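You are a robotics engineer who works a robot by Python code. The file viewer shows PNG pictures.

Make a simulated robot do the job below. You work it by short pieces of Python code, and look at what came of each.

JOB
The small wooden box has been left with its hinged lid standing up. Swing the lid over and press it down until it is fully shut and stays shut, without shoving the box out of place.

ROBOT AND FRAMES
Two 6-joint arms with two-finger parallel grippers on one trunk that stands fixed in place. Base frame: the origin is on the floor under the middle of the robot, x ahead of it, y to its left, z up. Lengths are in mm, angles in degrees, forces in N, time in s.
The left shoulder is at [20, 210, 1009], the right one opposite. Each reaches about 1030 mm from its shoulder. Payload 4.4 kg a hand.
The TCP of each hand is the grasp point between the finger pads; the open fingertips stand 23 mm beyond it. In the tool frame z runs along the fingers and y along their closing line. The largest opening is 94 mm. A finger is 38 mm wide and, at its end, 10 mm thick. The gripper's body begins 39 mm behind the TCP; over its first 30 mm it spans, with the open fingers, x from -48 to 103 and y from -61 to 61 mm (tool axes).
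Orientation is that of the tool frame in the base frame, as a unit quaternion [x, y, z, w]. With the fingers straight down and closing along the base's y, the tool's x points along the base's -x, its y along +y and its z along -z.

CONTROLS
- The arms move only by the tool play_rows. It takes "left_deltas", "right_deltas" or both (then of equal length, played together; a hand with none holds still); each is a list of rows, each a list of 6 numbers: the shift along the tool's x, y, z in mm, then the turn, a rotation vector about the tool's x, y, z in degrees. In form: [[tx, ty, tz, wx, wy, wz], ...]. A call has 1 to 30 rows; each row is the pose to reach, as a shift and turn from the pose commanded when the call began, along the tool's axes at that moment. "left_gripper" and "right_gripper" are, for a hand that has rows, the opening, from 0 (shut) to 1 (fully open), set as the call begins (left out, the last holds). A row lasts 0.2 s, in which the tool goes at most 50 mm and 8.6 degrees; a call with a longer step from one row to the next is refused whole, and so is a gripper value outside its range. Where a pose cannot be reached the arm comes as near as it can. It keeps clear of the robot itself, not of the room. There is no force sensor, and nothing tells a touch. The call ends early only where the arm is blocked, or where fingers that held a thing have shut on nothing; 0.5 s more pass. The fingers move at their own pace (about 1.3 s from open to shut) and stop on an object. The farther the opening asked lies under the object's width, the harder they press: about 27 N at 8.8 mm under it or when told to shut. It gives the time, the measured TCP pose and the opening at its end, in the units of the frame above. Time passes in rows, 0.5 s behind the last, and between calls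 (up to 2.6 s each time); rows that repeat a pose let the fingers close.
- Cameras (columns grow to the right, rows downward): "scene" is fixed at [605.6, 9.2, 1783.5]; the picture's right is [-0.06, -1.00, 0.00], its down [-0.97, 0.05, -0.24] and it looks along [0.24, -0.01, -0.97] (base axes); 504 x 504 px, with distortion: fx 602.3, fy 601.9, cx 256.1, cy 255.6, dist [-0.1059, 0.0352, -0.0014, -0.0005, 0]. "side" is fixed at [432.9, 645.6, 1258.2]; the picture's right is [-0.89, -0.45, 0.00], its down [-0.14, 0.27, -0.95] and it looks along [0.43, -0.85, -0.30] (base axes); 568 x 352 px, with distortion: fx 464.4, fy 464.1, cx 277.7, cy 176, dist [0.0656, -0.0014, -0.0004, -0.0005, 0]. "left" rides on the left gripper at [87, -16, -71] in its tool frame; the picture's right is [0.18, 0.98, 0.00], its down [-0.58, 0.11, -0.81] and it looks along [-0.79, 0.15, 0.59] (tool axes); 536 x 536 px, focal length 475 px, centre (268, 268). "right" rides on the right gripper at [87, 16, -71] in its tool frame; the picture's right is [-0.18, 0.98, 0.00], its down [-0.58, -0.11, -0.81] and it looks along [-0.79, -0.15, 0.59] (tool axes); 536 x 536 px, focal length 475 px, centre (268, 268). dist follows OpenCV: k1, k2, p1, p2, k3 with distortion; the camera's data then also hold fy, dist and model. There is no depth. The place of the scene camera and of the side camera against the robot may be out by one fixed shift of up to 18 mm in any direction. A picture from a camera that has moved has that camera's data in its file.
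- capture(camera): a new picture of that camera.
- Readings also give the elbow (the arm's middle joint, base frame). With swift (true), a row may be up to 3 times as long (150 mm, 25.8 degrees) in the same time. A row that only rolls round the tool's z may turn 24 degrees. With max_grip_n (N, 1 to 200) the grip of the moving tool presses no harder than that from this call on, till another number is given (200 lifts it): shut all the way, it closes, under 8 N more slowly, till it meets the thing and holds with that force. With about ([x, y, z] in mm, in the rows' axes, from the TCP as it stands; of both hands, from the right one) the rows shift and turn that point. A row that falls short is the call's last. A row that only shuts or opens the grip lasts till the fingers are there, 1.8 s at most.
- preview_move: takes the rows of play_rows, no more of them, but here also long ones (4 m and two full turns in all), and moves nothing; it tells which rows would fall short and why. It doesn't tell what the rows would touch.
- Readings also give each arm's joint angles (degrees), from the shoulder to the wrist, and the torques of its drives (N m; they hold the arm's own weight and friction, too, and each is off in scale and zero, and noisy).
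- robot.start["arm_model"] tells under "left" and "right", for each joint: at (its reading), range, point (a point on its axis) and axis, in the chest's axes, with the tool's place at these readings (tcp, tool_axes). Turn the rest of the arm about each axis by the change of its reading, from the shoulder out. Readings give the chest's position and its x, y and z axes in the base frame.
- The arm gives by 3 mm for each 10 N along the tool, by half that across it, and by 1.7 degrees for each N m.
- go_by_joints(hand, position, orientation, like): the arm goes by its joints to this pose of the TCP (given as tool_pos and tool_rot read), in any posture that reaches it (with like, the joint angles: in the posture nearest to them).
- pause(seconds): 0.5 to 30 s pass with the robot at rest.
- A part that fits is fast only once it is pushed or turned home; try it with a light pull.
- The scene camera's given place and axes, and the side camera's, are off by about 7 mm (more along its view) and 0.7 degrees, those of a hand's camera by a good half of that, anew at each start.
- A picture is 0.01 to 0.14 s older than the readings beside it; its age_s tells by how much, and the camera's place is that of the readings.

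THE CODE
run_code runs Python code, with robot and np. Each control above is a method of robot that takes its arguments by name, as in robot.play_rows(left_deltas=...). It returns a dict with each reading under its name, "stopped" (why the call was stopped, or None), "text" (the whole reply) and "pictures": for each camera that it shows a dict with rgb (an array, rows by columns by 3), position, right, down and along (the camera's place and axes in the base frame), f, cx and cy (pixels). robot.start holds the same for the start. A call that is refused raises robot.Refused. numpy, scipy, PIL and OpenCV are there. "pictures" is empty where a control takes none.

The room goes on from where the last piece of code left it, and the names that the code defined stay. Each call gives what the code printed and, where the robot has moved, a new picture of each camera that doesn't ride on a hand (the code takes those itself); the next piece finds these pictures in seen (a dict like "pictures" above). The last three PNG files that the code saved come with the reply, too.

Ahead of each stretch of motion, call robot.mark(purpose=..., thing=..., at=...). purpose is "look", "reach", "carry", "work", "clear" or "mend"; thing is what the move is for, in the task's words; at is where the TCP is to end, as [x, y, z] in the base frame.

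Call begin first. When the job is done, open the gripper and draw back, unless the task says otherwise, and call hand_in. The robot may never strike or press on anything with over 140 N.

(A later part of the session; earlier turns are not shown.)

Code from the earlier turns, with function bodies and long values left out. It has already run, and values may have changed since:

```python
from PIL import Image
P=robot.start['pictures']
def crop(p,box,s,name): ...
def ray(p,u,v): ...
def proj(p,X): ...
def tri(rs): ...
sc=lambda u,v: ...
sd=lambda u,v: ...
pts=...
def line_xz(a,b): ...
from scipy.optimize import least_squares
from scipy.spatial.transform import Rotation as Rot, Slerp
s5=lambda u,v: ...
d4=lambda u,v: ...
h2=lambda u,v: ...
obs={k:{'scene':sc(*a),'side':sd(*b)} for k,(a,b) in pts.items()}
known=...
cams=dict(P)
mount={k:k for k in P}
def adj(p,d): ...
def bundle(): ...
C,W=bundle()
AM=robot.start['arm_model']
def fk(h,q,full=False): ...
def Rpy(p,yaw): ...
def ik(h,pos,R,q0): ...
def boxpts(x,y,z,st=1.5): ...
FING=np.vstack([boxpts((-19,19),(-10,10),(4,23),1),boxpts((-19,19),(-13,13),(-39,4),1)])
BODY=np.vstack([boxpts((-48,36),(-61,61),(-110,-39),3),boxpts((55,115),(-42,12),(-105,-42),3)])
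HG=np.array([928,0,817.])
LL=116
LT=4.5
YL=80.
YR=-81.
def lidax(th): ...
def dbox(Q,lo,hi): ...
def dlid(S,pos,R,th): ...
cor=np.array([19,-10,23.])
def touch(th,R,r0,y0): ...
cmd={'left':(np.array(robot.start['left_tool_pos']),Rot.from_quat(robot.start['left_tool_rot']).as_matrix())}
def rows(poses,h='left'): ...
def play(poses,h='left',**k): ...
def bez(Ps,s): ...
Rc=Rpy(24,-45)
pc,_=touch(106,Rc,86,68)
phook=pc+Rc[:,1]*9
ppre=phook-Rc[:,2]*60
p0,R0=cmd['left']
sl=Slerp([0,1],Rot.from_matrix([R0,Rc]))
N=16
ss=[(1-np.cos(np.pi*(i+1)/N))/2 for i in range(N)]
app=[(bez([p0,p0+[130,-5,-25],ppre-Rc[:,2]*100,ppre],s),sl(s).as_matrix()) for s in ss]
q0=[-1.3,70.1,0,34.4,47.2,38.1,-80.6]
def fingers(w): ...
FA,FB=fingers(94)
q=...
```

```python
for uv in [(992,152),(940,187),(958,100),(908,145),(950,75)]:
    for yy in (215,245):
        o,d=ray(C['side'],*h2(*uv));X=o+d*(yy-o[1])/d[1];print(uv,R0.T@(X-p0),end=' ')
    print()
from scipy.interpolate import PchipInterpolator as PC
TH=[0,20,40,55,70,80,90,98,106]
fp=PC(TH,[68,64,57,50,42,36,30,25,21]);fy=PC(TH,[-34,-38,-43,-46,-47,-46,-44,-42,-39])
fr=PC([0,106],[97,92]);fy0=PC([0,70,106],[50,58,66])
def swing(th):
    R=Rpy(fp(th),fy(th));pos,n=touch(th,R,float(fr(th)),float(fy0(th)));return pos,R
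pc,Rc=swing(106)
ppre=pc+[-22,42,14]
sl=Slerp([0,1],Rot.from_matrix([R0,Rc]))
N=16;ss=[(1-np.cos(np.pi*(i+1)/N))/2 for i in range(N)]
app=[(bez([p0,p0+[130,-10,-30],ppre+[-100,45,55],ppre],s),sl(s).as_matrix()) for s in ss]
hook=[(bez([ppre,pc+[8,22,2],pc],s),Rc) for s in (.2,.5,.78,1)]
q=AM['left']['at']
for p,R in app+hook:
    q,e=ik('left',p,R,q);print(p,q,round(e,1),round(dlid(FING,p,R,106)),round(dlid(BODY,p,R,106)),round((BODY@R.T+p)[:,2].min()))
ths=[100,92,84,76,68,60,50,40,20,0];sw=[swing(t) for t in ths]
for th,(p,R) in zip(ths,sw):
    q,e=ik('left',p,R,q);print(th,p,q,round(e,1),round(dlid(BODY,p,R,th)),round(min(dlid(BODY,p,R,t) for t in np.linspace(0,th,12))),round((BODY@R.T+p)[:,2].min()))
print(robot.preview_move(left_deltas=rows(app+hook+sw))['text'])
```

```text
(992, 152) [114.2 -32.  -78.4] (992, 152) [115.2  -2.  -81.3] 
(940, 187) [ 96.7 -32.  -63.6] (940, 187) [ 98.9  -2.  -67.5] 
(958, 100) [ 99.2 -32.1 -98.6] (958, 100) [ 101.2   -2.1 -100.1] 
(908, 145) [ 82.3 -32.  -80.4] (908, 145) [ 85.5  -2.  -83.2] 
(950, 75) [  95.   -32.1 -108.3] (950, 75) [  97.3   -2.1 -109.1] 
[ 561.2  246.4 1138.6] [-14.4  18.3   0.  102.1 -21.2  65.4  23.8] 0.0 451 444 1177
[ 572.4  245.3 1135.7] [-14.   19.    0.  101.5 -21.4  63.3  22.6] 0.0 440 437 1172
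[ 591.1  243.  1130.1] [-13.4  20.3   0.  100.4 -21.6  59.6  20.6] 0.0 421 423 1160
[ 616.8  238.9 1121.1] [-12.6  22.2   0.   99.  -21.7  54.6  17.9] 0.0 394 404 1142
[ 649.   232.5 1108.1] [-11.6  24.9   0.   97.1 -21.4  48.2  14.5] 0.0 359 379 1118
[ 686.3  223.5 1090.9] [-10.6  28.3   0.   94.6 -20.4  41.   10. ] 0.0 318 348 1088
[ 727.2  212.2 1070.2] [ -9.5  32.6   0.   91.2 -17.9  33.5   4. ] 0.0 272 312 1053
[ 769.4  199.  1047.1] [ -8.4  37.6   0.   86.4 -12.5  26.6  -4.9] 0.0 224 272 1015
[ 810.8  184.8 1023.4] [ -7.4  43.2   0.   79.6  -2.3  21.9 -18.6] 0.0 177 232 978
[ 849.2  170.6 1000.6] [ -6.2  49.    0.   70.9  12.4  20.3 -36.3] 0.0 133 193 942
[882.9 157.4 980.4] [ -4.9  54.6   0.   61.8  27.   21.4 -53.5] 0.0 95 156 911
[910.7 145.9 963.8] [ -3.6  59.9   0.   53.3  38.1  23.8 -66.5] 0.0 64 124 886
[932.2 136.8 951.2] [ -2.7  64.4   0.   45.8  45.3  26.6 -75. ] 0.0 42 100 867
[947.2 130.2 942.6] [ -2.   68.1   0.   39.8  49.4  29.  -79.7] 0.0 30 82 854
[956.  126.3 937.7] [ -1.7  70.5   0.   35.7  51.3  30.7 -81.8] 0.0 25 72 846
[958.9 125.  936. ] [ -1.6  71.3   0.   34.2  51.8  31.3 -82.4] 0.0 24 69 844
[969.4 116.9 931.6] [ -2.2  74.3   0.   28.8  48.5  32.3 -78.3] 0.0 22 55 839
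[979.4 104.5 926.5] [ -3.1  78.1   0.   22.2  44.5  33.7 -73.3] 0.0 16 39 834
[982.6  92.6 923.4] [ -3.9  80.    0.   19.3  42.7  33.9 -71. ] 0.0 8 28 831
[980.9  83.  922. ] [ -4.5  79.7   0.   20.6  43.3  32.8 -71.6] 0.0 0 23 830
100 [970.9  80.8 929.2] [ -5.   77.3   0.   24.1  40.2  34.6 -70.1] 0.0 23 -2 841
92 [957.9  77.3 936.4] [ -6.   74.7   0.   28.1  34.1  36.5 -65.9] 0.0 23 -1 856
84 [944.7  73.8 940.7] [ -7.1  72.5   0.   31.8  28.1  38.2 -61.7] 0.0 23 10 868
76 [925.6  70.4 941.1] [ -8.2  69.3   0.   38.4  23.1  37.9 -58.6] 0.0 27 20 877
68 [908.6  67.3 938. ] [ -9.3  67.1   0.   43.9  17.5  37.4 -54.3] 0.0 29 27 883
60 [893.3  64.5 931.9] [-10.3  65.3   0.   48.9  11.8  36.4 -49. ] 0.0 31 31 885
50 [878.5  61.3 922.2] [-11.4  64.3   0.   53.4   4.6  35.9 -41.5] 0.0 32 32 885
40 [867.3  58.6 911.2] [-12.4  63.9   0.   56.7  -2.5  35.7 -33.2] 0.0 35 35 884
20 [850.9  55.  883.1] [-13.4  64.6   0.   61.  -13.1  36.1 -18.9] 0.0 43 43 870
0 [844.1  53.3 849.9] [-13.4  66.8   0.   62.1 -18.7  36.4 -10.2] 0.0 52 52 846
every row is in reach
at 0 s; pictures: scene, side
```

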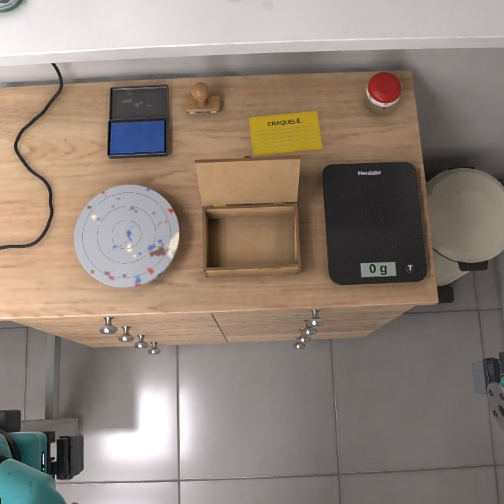

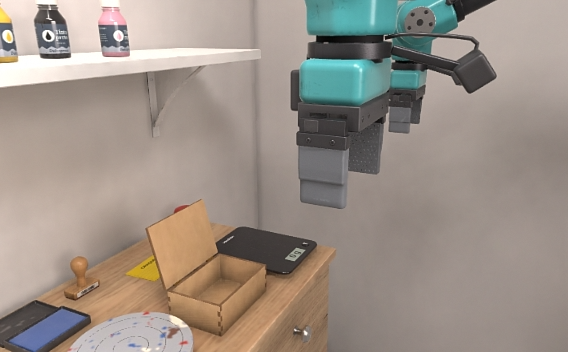

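```python
N=17;ss=[(1-np.cos(np.pi*(i+1)/N))/2 for i in range(N)]
app=[(bez([p0,p0+[130,-10,-30],ppre+[-100,45,55],ppre],s),sl(s).as_matrix()) for s in ss]
robot.mark(purpose='reach',thing='hinged lid of the small wooden box',at=[float(v) for v in ppre])
r=play(app,left_gripper=0)
c=robot.capture(camera='left');L1=c['pictures']['left']
Image.fromarray(L1['rgb']).resize((1072,1072),Image.BICUBIC).save('l.png')
S1=robot.capture(camera='scene')['pictures']['scene'];D1=robot.capture(camera='side')['pictures']['side']
crop(S1,(110,110,310,290),5,'a.png');crop(D1,(60,150,290,350),5,'b.png')
```

```text
time: 3.9
left_tool_pos: [957.3, 125.1, 937.0]
left_tool_rot: [0.274, 0.777, -0.188, 0.534]
left_opening: 0.3
left_joint angles: [-1.5, 70.9, 0.0, 34.8, 52.2, 31.2, -82.9]
left_joint torques: [-14.17, -35.71, 0.7, -7.05, 0.2, 0.03, -0.02]
left_elbow: [475.4, 236.3, 1120.1]
right_tool_pos: [613.3, -313.3, 1086.4]
right_tool_rot: [0.0, 1.0, 0.0, 0.0]
right_opening: 94.0
right_joint angles: [-5.4, 25.3, 0.0, 95.4, -22.5, 63.1, 16.4]
right_joint torques: [-9.69, -23.6, -2.28, -8.03, -0.86, -0.07, 0.24]
right_elbow: [255.3, -330.0, 1395.7]
left joints allow a turn about the tool's z of: [90.0, -250.0]
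chest position: [0.5, 0.5, 1008.9]
chest axes: [[1.0, 0.0, 0.0], [0.0, 1.0, 0.0], [0.0, 0.0, 1.0]]
cmd [958.9 125.  936. ] [0.275, 0.777, -0.189, 0.534]
at 4 s; pictures: scene, side, l.png, a.png, b.png
```

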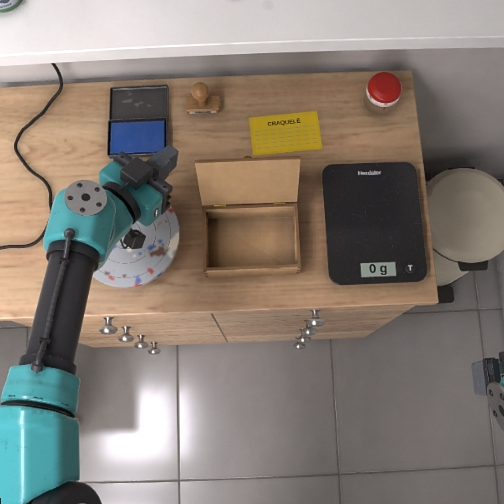

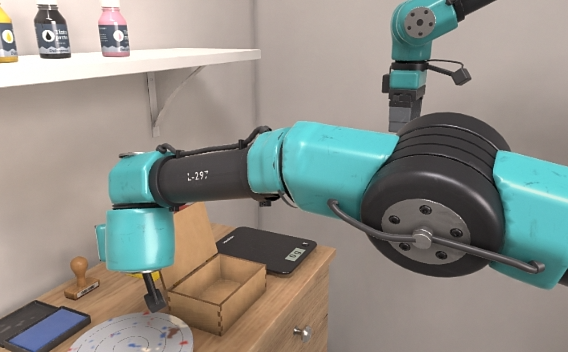

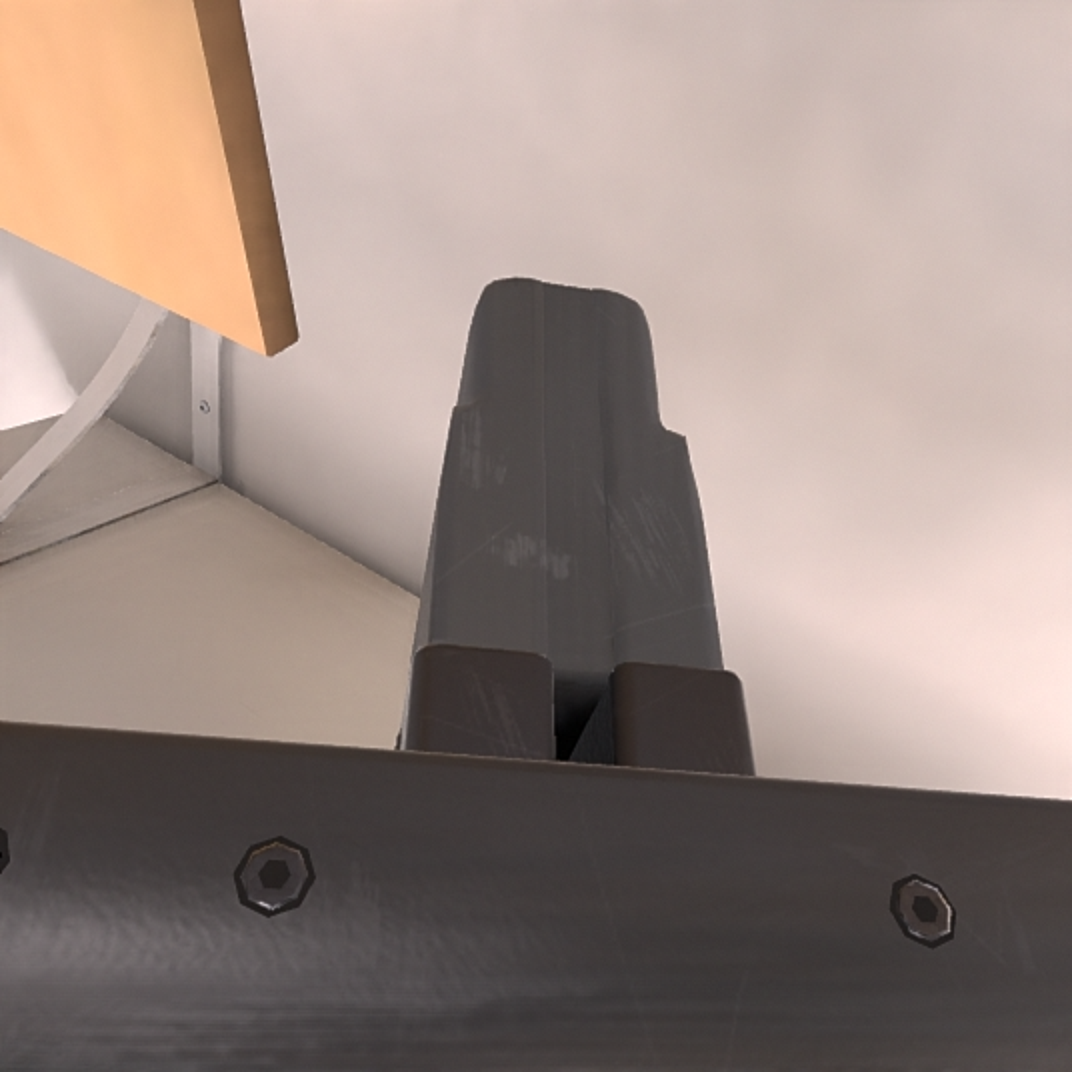

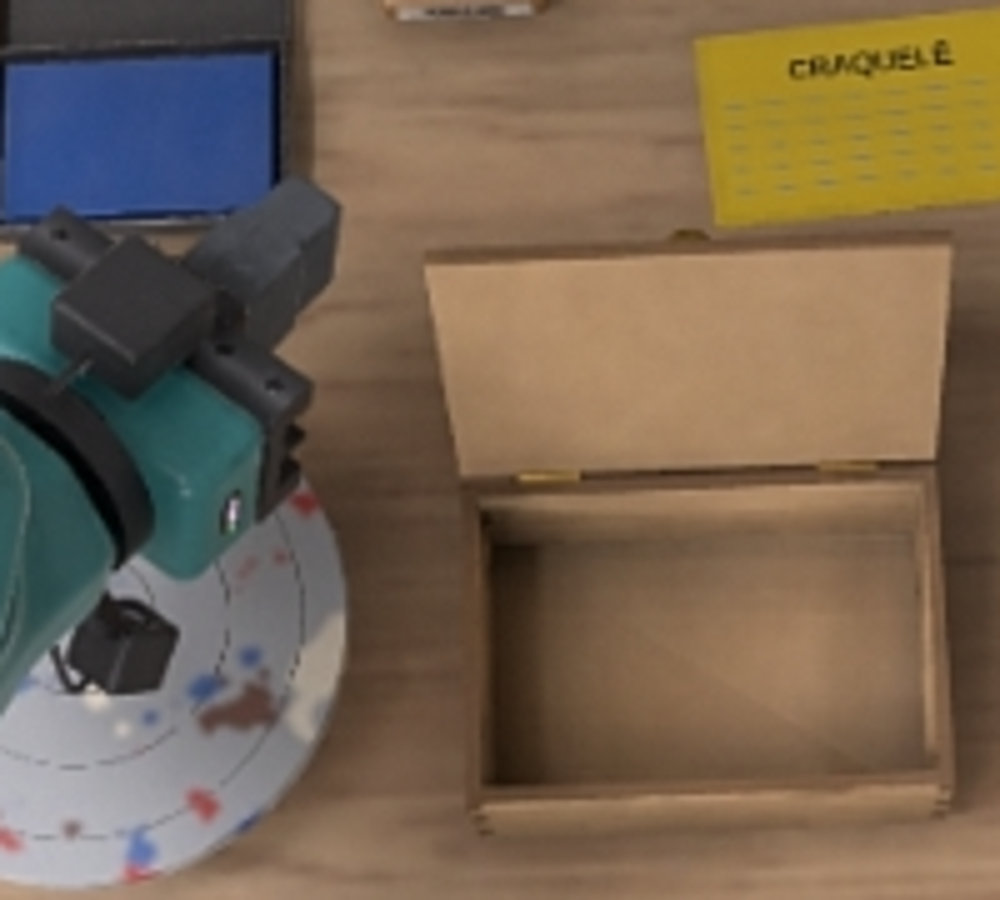

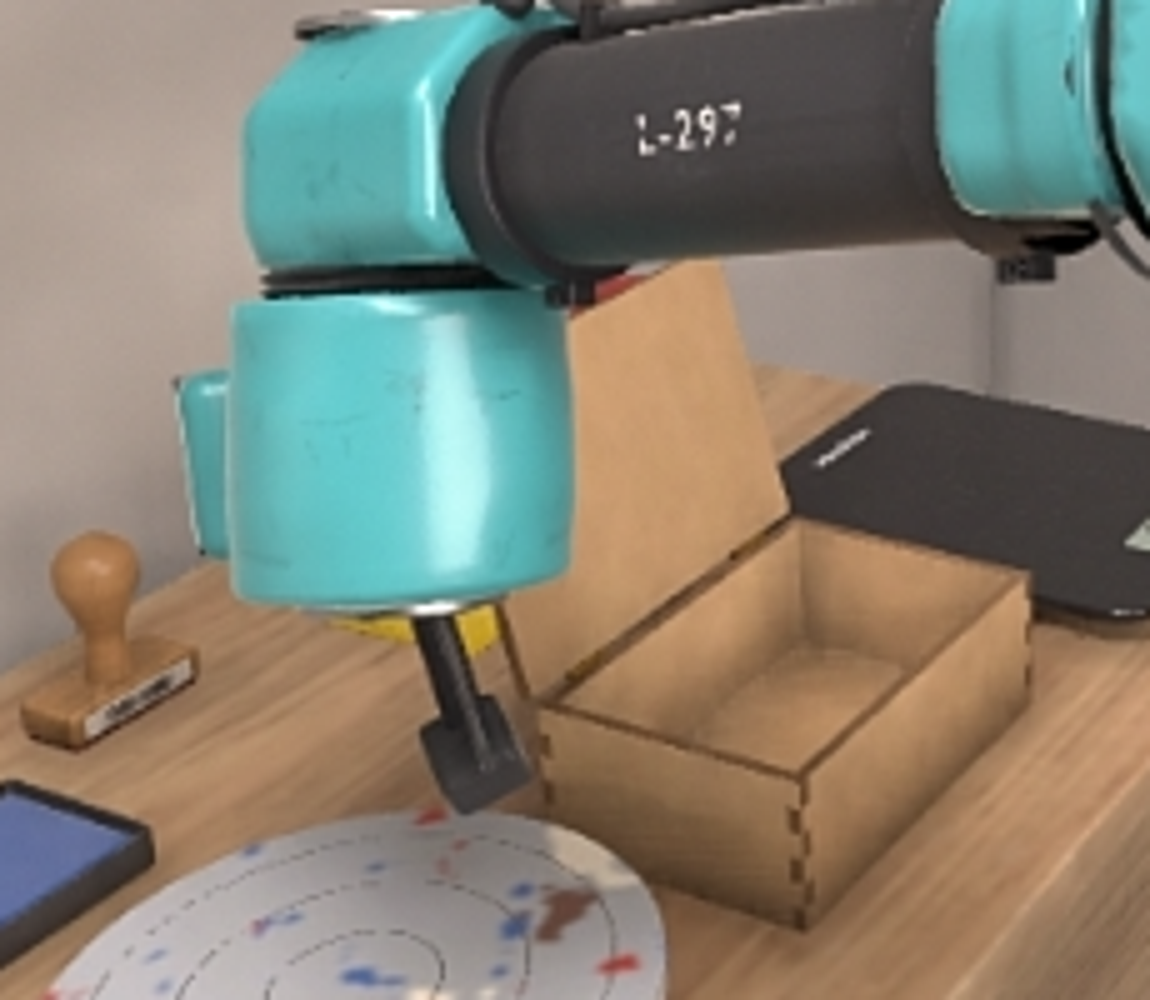

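```python
print(c['left_tool_pos'],c['left_tool_rot'],c['left_joint torques'])
pm=np.array(c['left_tool_pos']);Rm=Rot.from_quat(c['left_tool_rot']).as_matrix()
cams['L1']=L1;mount['L1']='left'
La=adj(L1,np.array([0.8,-3.1,0.8,0.5,0.1,0.2]))
print('lid corner pred',proj(L1,W['lidTL'])*2+1,proj(La,W['lidTL'])*2+1)
for t in [(19,0,23),(19,-10,23),(19,10,23),(-19,10,23),(-19,-10,23),(-19,0,23)]:
    X=pm+Rm@t;print(t,proj(L1,X)*2+1,proj(La,X)*2+1,(proj(C['scene'],X)+.5-110)*5)
obs['lidTL']['L1']=h2(271,356)
known+=[('L1',pm+Rm@[19,0,23],h2(568,285)),('scene',pm+Rm@[-19,0,23],(110+320/5-.5,110+188/5-.5))]
C,W=bundle()
for k in pts: print(k,W[k])
o,d=ray(C['L1'],*h2(299,339));print('outer corner',o+d*(W['lidTL'][1]-o[1])/d[1])
```

```text
Traceback (most recent call last):
  File "code10", line 2, in <module>
    print(c['left_tool_pos'],c['left_tool_rot'],c['left_joint torques'])
          ~^^^^^^^^^^^^^^^^^
KeyError: 'left_tool_pos'
at 4 s; pictures: none, as the robot has not moved
```

```python
pm=np.array(r['left_tool_pos']);Rm=Rot.from_quat(r['left_tool_rot']).as_matrix()
off=R0.T@(P['left']['position']-p0);print(off,pm,L1['position']-Rm@off)
pm=L1['position']-Rm@off
cams['L1']=L1;mount['L1']='left'
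La=adj(L1,np.array([0.8,-3.1,0.8,0.5,0.1,0.2]))
print('lid corner pred',proj(L1,W['lidTL'])*2+1,proj(La,W['lidTL'])*2+1)
for t in [(19,0,23),(19,-10,23),(19,10,23),(-19,10,23),(-19,-10,23),(-19,0,23)]:
    X=pm+Rm@t;print(t,proj(L1,X)*2+1,proj(La,X)*2+1,(proj(C['scene'],X)+.5-110)*5)
obs['lidTL']['L1']=h2(271,356)
known+=[('L1',pm+Rm@[19,0,23],h2(568,285)),('scene',pm+Rm@[-19,0,23],(110+320/5-.5,110+188/5-.5))]
C,W=bundle()
for k in pts: print(k,W[k])
o,d=ray(C['L1'],*h2(299,339));print('outer corner',o+d*(W['lidTL'][1]-o[1])/d[1])
```

```text
[ 88.2 -15.7 -71.6] [957.3 125.1 937. ] [957.3 125.4 937.2]
lid corner pred [[289.4 312.3]] [[280.1 342.9]]
(19, 0, 23) [[563.1 248.8]] [[553.9 281.8]] [[315.  272.2]]
(19, -10, 23) [[479.8 235.7]] [[470.  269.2]] [[340.4 289.5]]
(19, 10, 23) [[644.3 261.5]] [[635.6 294. ]] [[289.8 254.9]]
(-19, 10, 23) [[576.6 464. ]] [[569.7 492.3]] [[301.  175.2]]
(-19, -10, 23) [[445.6 447.8]] [[437.9 476.9]] [[353.4 210.6]]
(-19, 0, 23) [[511.8 456. ]] [[504.5 484.6]] [[327.2 192.9]]
15.726267332438349 {'scene': array([ 2.6,  4. , -1.1, -0.2,  0.1,  0.1]), 'side': array([4.2, 1.2, 5. , 0.2, 0.3, 0.6]), 'left': array([-0.5, -3.6,  1.3,  0.5, -0. ,  0.1]), 'right': array([ 1.1,  2.8,  4.1, -0.3,  0.2, -0.1])}
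lidTL [958.   78.2 931.7]
lidTR [956.8 -81.7 930.8]
hingeL [926.   77.9 818.7]
hingeR [925.5 -82.3 817.8]
frontL [814.5  80.1 820. ]
frontR [813.9 -79.6 817.8]
botFL [817.2  80.4 761.3]
botFR [815.4 -81.2 759.8]
outer corner [963.   78.2 930.2]
at 4 s; pictures: none, as the robot has not moved
```

```python
HG=np.array([926,0,818.5]);YL=78.3;YR=-82;LT=5.2;LL=116
fy0=PC([0,70,106],[48,56,64.5])
pc,Rc=swing(106);print(pc)
hook=[(bez([ppre,pc+[8,22,2],pc],s),Rc) for s in (.18,.48,.77,1)]
ths=[102,97,91,84.5,78,71,64,57];sw=[swing(t) for t in ths]
robot.mark(purpose='work',thing='hinged lid of the small wooden box',at=[float(v) for v in sw[-1][0]])
r=play(hook+sw)
def look():
    L=robot.capture(camera='left')['pictures']['left']
    Image.fromarray(L['rgb']).resize((1072,1072),Image.BICUBIC).save('l.png')
    S=robot.capture(camera='scene')['pictures']['scene'];D=robot.capture(camera='side')['pictures']['side']
    crop(S,(180,140,320,290),7,'a.png');crop(D,(130,185,290,345),6,'b.png');return L,S,D
L2,S2,D2=look()
```

```text
[979.6  81.5 923.4]
time: 6.8
left_tool_pos: [886.9, 64.4, 932.1]
left_tool_rot: [0.368, 0.862, -0.135, 0.322]
left_opening: 0.3
left_joint angles: [-10.8, 64.4, 0.0, 51.2, 9.4, 35.8, -46.7]
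left_joint torques: [-12.89, -33.7, 0.81, -6.94, -0.71, -0.17, -0.03]
left_elbow: [451.2, 188.4, 1193.3]
right_tool_pos: [613.4, -313.2, 1086.3]
right_tool_rot: [0.0, 1.0, 0.0, 0.0]
right_opening: 94.0
right_joint angles: [-5.4, 25.4, 0.0, 95.4, -22.5, 63.1, 16.4]
right_joint torques: [-9.57, -23.76, -1.97, -7.72, -0.93, -0.1, 0.34]
right_elbow: [254.3, -326.3, 1398.0]
left joints allow a turn about the tool's z of: [120.0, -220.0]
chest position: [0.6, 0.5, 1008.9]
chest axes: [[1.0, 0.0, -0.0001], [0.0, 1.0, 0.0], [0.0001, 0.0, 1.0]]
cmd [886.7  61.4 930.9] [0.367, 0.862, -0.137, 0.322]
at 7 s; pictures: scene, side, l.png, a.png, b.png
```

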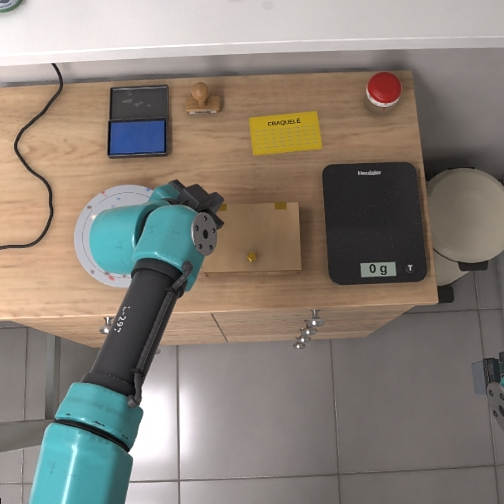

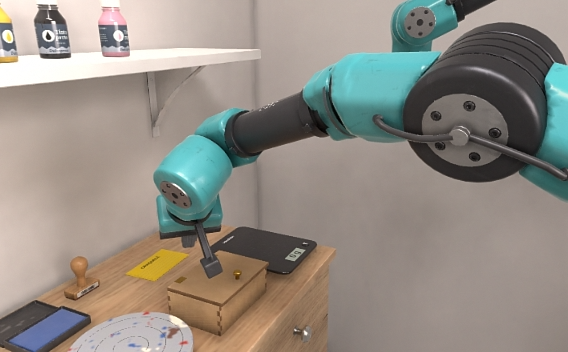

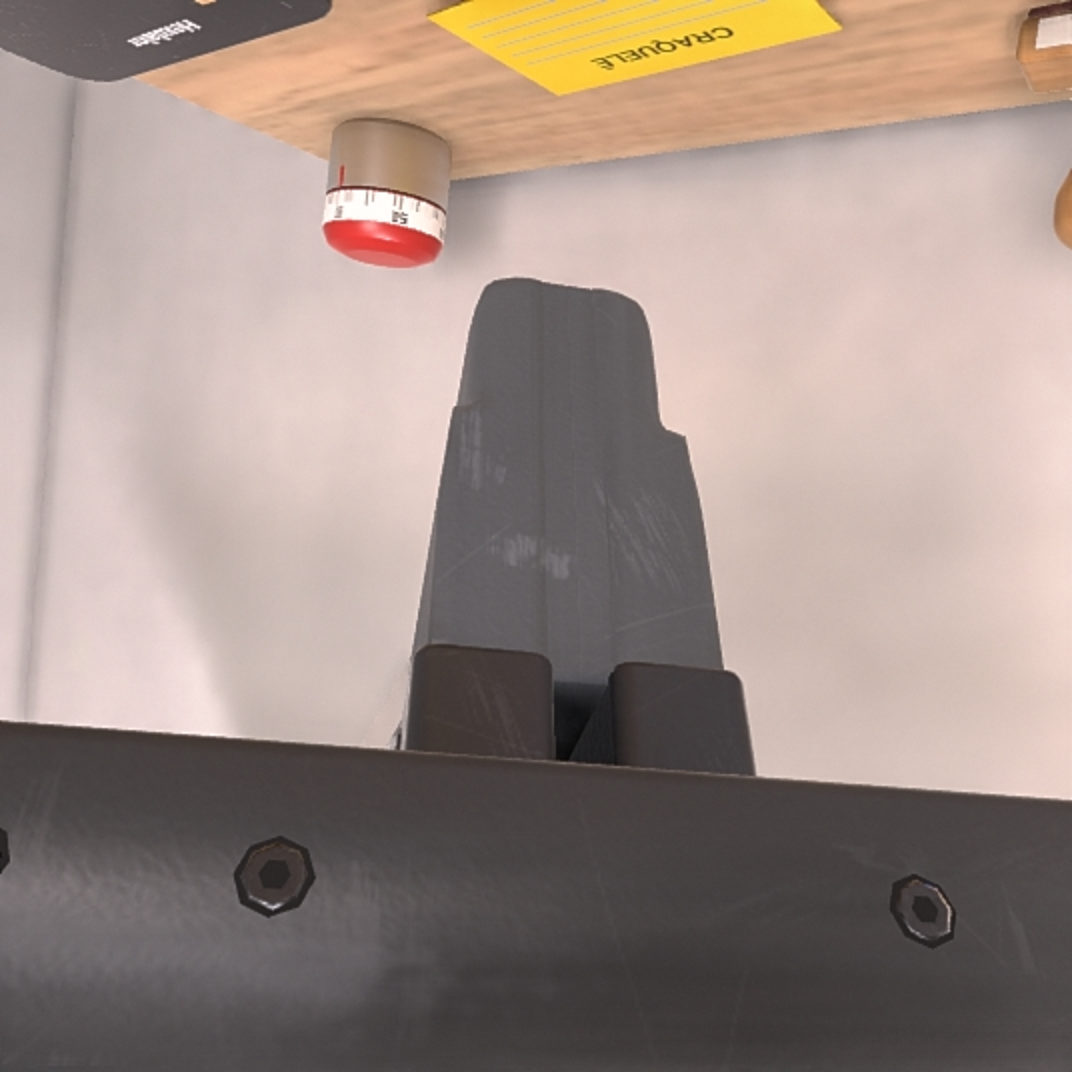

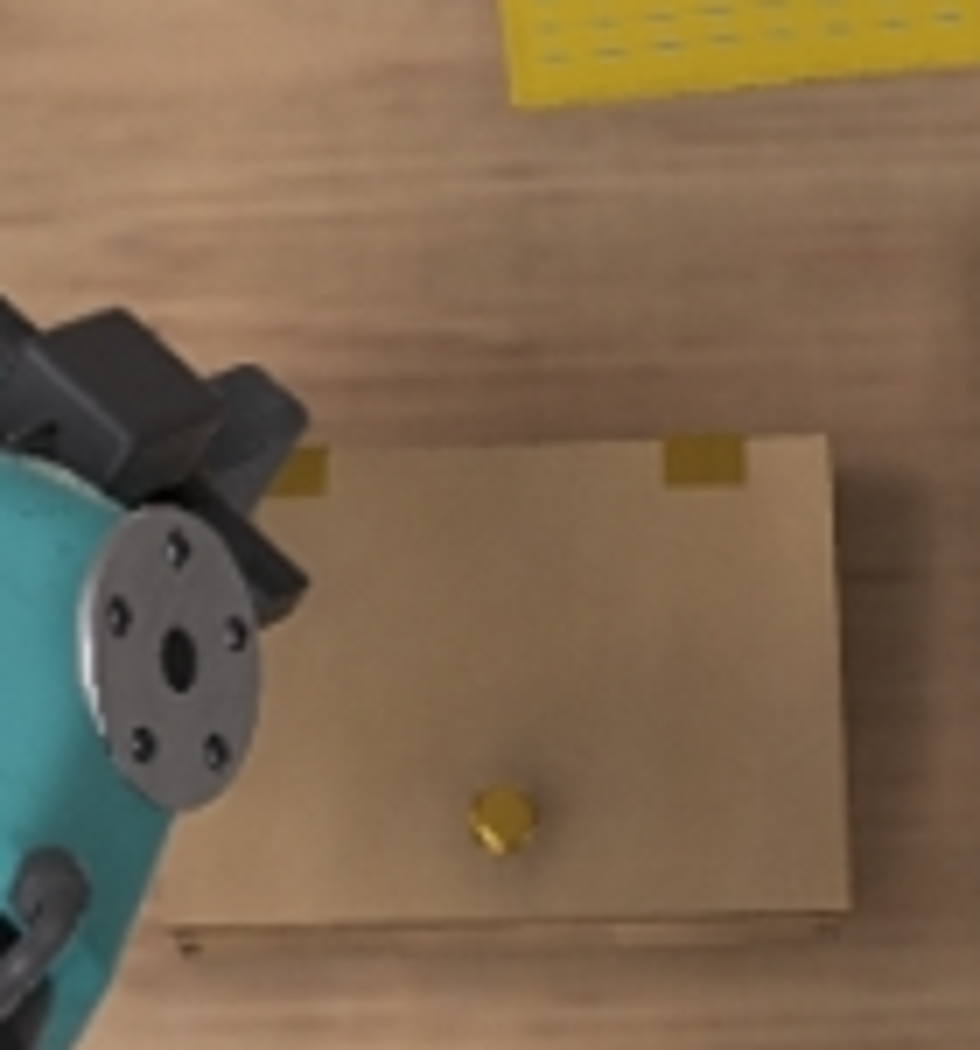

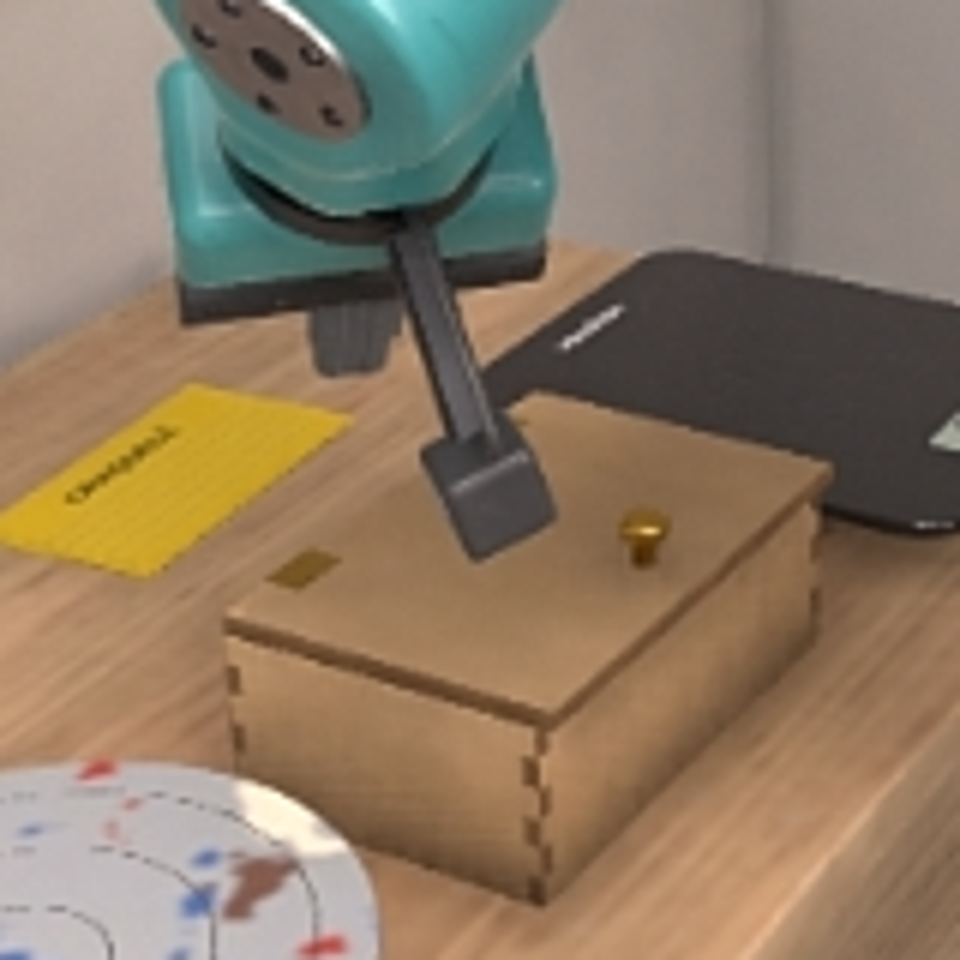

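```python
for k,a,b in [('topFR',(851,906),(833,464)),('topBR',(829,433),(533,392)),('knob',(503,818),(645,520))]:
    print(k,tri([ray(C['scene'],*sc(*a)),ray(C['side'],*sd(*b))]))
for k,b in [('topFL',(552,715)),('topBL',(224,614)),('wallFL',(545,725)),('wallBL',(226,634))]:
    o,d=ray(C['side'],*sd(*b));print(k,o+d*((80 if 'F' in k else 78)-o[1])/d[1])
Rm=Rot.from_quat(r['left_tool_rot']).as_matrix();pm=L2['position']-Rm@off;print(pm)
print('tip in side',(proj(C['side'],pm+Rm@[19,0,23])+.5-[130,185])*6)
for k,uv in [('logo',(165,34))]:
    print(k,proj(adj(L2,np.array([-0.5,-3.6,1.3,.5,0,.1])),W[k])*2+1,uv)
```

```text
topFR (array([808.1, -80.2, 824. ]), [np.float64(0.09303205382539516), np.float64(0.09303205382538977)])
topBR (array([924.9, -83.5, 823.5]), [np.float64(0.31771557104261805), np.float64(0.3177155710425726)])
knob (array([830.3,  -0.2, 838.8]), [np.float64(0.024311889372943447), np.float64(0.024311889373089767)])
topFL [812.4  80.  823.8]
topBL [926.3  78.  825.4]
wallFL [814.8  80.  820. ]
wallBL [926.2  78.  818.8]
[887.1  62.1 931.7]
tip in side [[350.5 377.3]]
logo [[161.9  34.3]] (165, 34)
at 7 s; pictures: none, as the robot has not moved
```

```python
Rp=Rpy(72,-28);edge=np.array([19,0,23.])
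pt=np.array([829,38,824.])-Rp@edge
pa,Ra=cmd['left'];sl=Slerp([0,1],Rot.from_matrix([Ra,Rp]))
dn=[(bez([pa,pt+[8,0,55],pt+[0,0,22],pt+[0,0,4]],s),sl(min(1,s*1.1)).as_matrix()) for s in (.1,.28,.48,.68,.86,1)]
dn+=[(pt+[0,0,-1],Rp),(pt+[0,0,-5],Rp)]
q=r['left_joint angles']
for p,R in dn:
    q,e=ik('left',p,R,q);F=FING@R.T+p
    print(p,q,round(dlid(FING,p,R,0),1),round(dlid(BODY,p,R,0)),round(dbox(F,(822,-8,824),(838,8,840))))
robot.mark(purpose='work',thing='hinged lid of the small wooden box',at=[float(v) for v in dn[-1][0]])
r=play(dn)
L3,S3,D3=look()
```

```text
[875.7  53.7 923.4] [-11.9  63.7   0.   55.    4.9  33.8 -40.4] 69.8 80 73
[860.1  43.5 909.1] [-13.5  63.2   0.   60.   -3.7  32.  -28.7] 55.5 79 51
[848.6  36.9 892.6] [-14.6  63.7   0.   62.9 -12.2  32.7 -16.7] 39.5 75 33
[841.9  33.8 876.9] [-15.2  65.1   0.   63.1 -18.5  35.8  -7.1] 24.3 70 20
[839.2  32.9 864.1] [-15.6  66.9   0.   61.3 -22.   40.3  -0.8] 12.4 65 13
[838.7  32.9 855.7] [-15.6  67.8   0.   60.6 -22.9  41.2   0.8] 4.3 58 12
[838.7  32.9 850.7] [-15.5  68.1   0.   60.7 -23.   40.9   0.9] -0.7 53 12
[838.7  32.9 846.7] [-15.4  68.4   0.   60.7 -23.1  40.5   0.9] -2.5 49 11
time: 8.5
left_tool_pos: [837.3, 33.9, 851.8]
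left_tool_rot: [0.24, 0.958, -0.035, 0.154]
left_opening: 0.3
left_joint angles: [-15.5, 67.8, 0.0, 61.2, -23.6, 40.6, 1.2]
left_joint torques: [-9.73, -27.75, 1.01, -4.47, -0.65, -0.06, -0.11]
left_elbow: [452.6, 146.3, 1179.3]
right_tool_pos: [613.1, -313.2, 1086.5]
right_tool_rot: [0.0, 1.0, 0.0, 0.0]
right_opening: 94.0
right_joint angles: [-5.4, 25.4, 0.0, 95.4, -22.5, 63.1, 16.4]
right_joint torques: [-9.4, -23.33, -2.13, -7.89, -0.89, -0.12, 0.27]
right_elbow: [254.3, -326.3, 1398.0]
left joints allow a turn about the tool's z of: [170.0, -170.0]
chest position: [0.3, 0.5, 1008.9]
chest axes: [[1.0, 0.0, 0.0002], [0.0, 1.0, 0.0], [-0.0002, 0.0, 1.0]]
cmd [838.7  32.9 846.7] [0.239, 0.958, -0.038, 0.152]
at 9 s; pictures: scene, side, l.png, a.png, b.png
```

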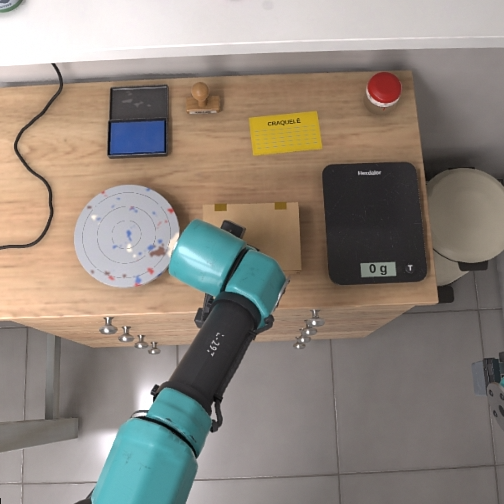

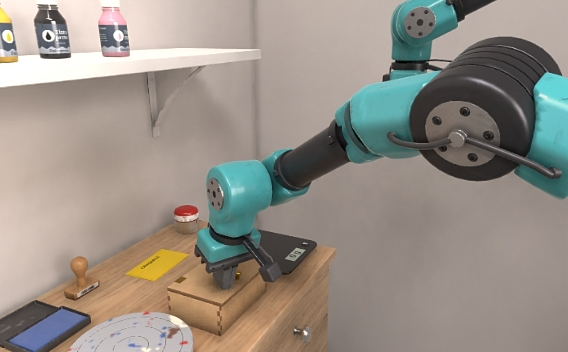

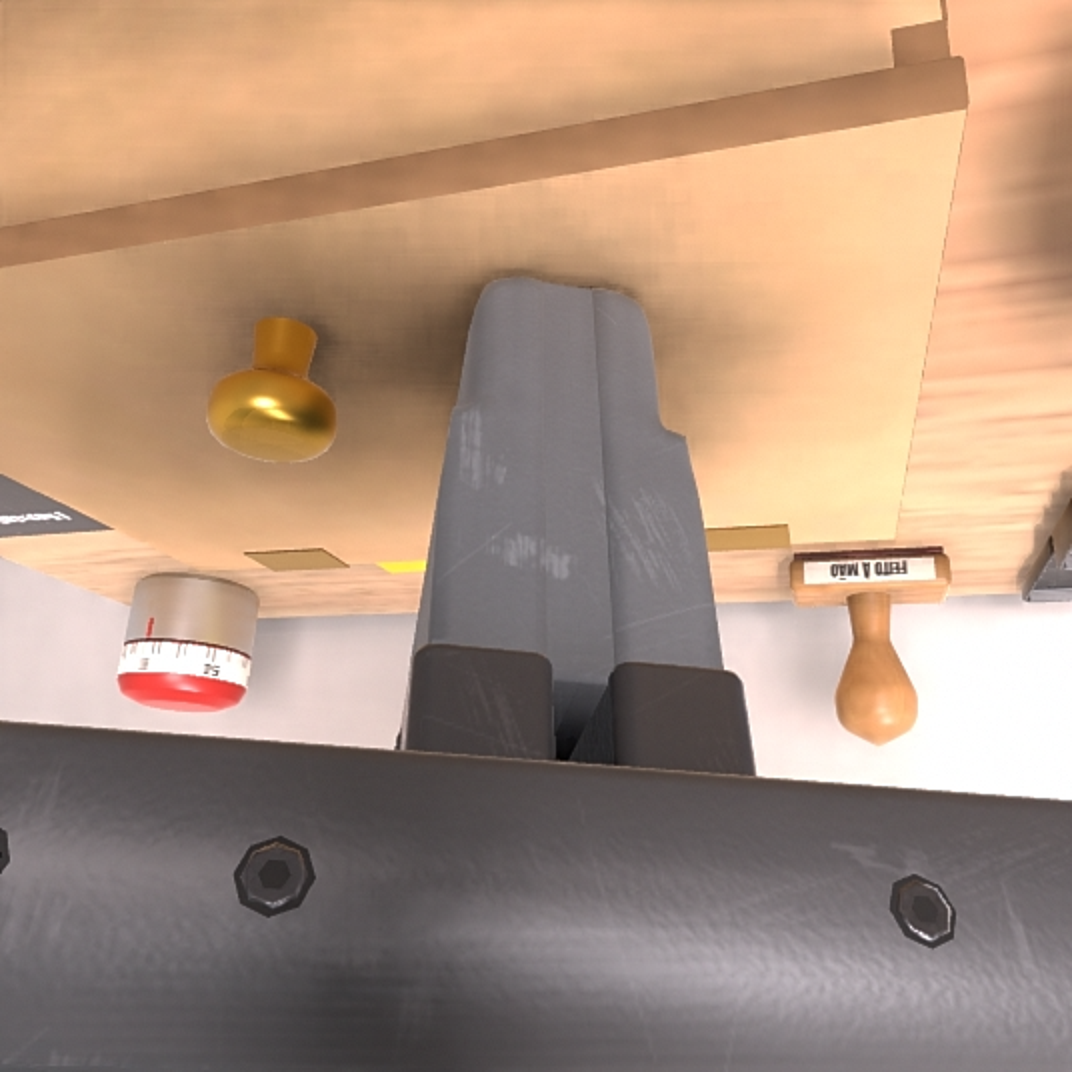

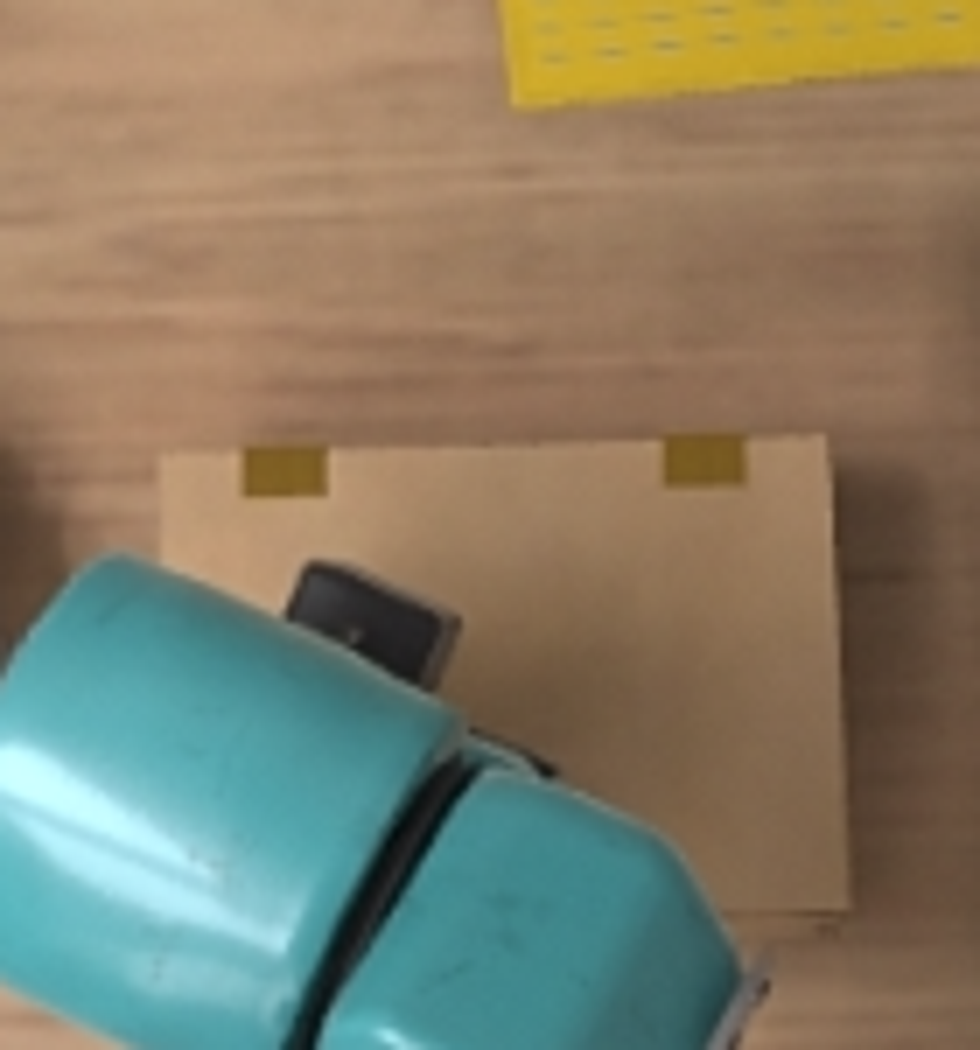

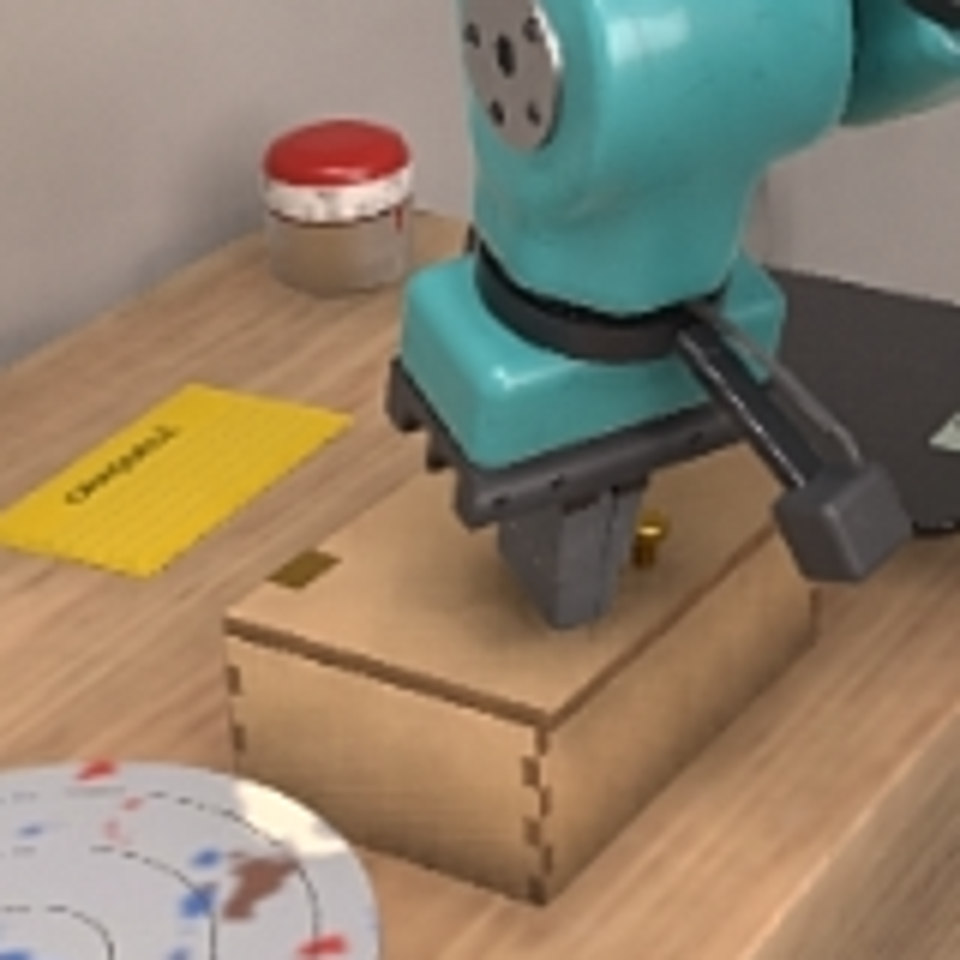

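```python
pa,Ra=cmd['left']
up=[(pa+np.array(d,float),Ra) for d in ([0,7,24],[-12,22,56],[-34,44,86],[-62,68,108],[-86,87,121],[-97,95,126])]
robot.mark(purpose='clear',thing='hinged lid of the small wooden box',at=[float(v) for v in up[-1][0]])
r=play(up,left_gripper=1)
L4,S4,D4=look()
a=Image.fromarray(P['side']['rgb']).crop((160,245,275,342)).resize((805,679),Image.BICUBIC);b=Image.fromarray(D4['rgb']).crop((160,245,275,342)).resize((805,679),Image.BICUBIC)
Image.fromarray(np.hstack([a,b])).save('b.png')
```

```text
time: 10.2
left_tool_pos: [740.0, 130.0, 972.3]
left_tool_rot: [0.239, 0.959, -0.035, 0.15]
left_opening: 93.7
left_joint angles: [-13.6, 44.4, 0.0, 88.4, -25.2, 36.7, 1.7]
left_joint torques: [-11.06, -26.73, 0.83, -6.46, -0.85, -0.04, -0.08]
left_elbow: [368.5, 237.2, 1323.3]
right_tool_pos: [613.3, -313.2, 1086.4]
right_tool_rot: [0.0, 1.0, 0.0, 0.0]
right_opening: 94.0
right_joint angles: [-5.4, 25.4, 0.0, 95.4, -22.5, 63.1, 16.4]
right_joint torques: [-9.1, -23.72, -2.26, -7.59, -0.98, -0.12, 0.24]
right_elbow: [254.3, -326.3, 1398.0]
left joints allow a turn about the tool's z of: [170.0, -170.0]
chest position: [0.5, 0.5, 1008.9]
chest axes: [[1.0, 0.0, 0.0], [0.0, 1.0, 0.0], [0.0, 0.0, 1.0]]
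cmd [741.7 127.9 972.7] [0.239, 0.958, -0.038, 0.152]
at 10 s; pictures: scene, side, l.png, a.png, b.png
```

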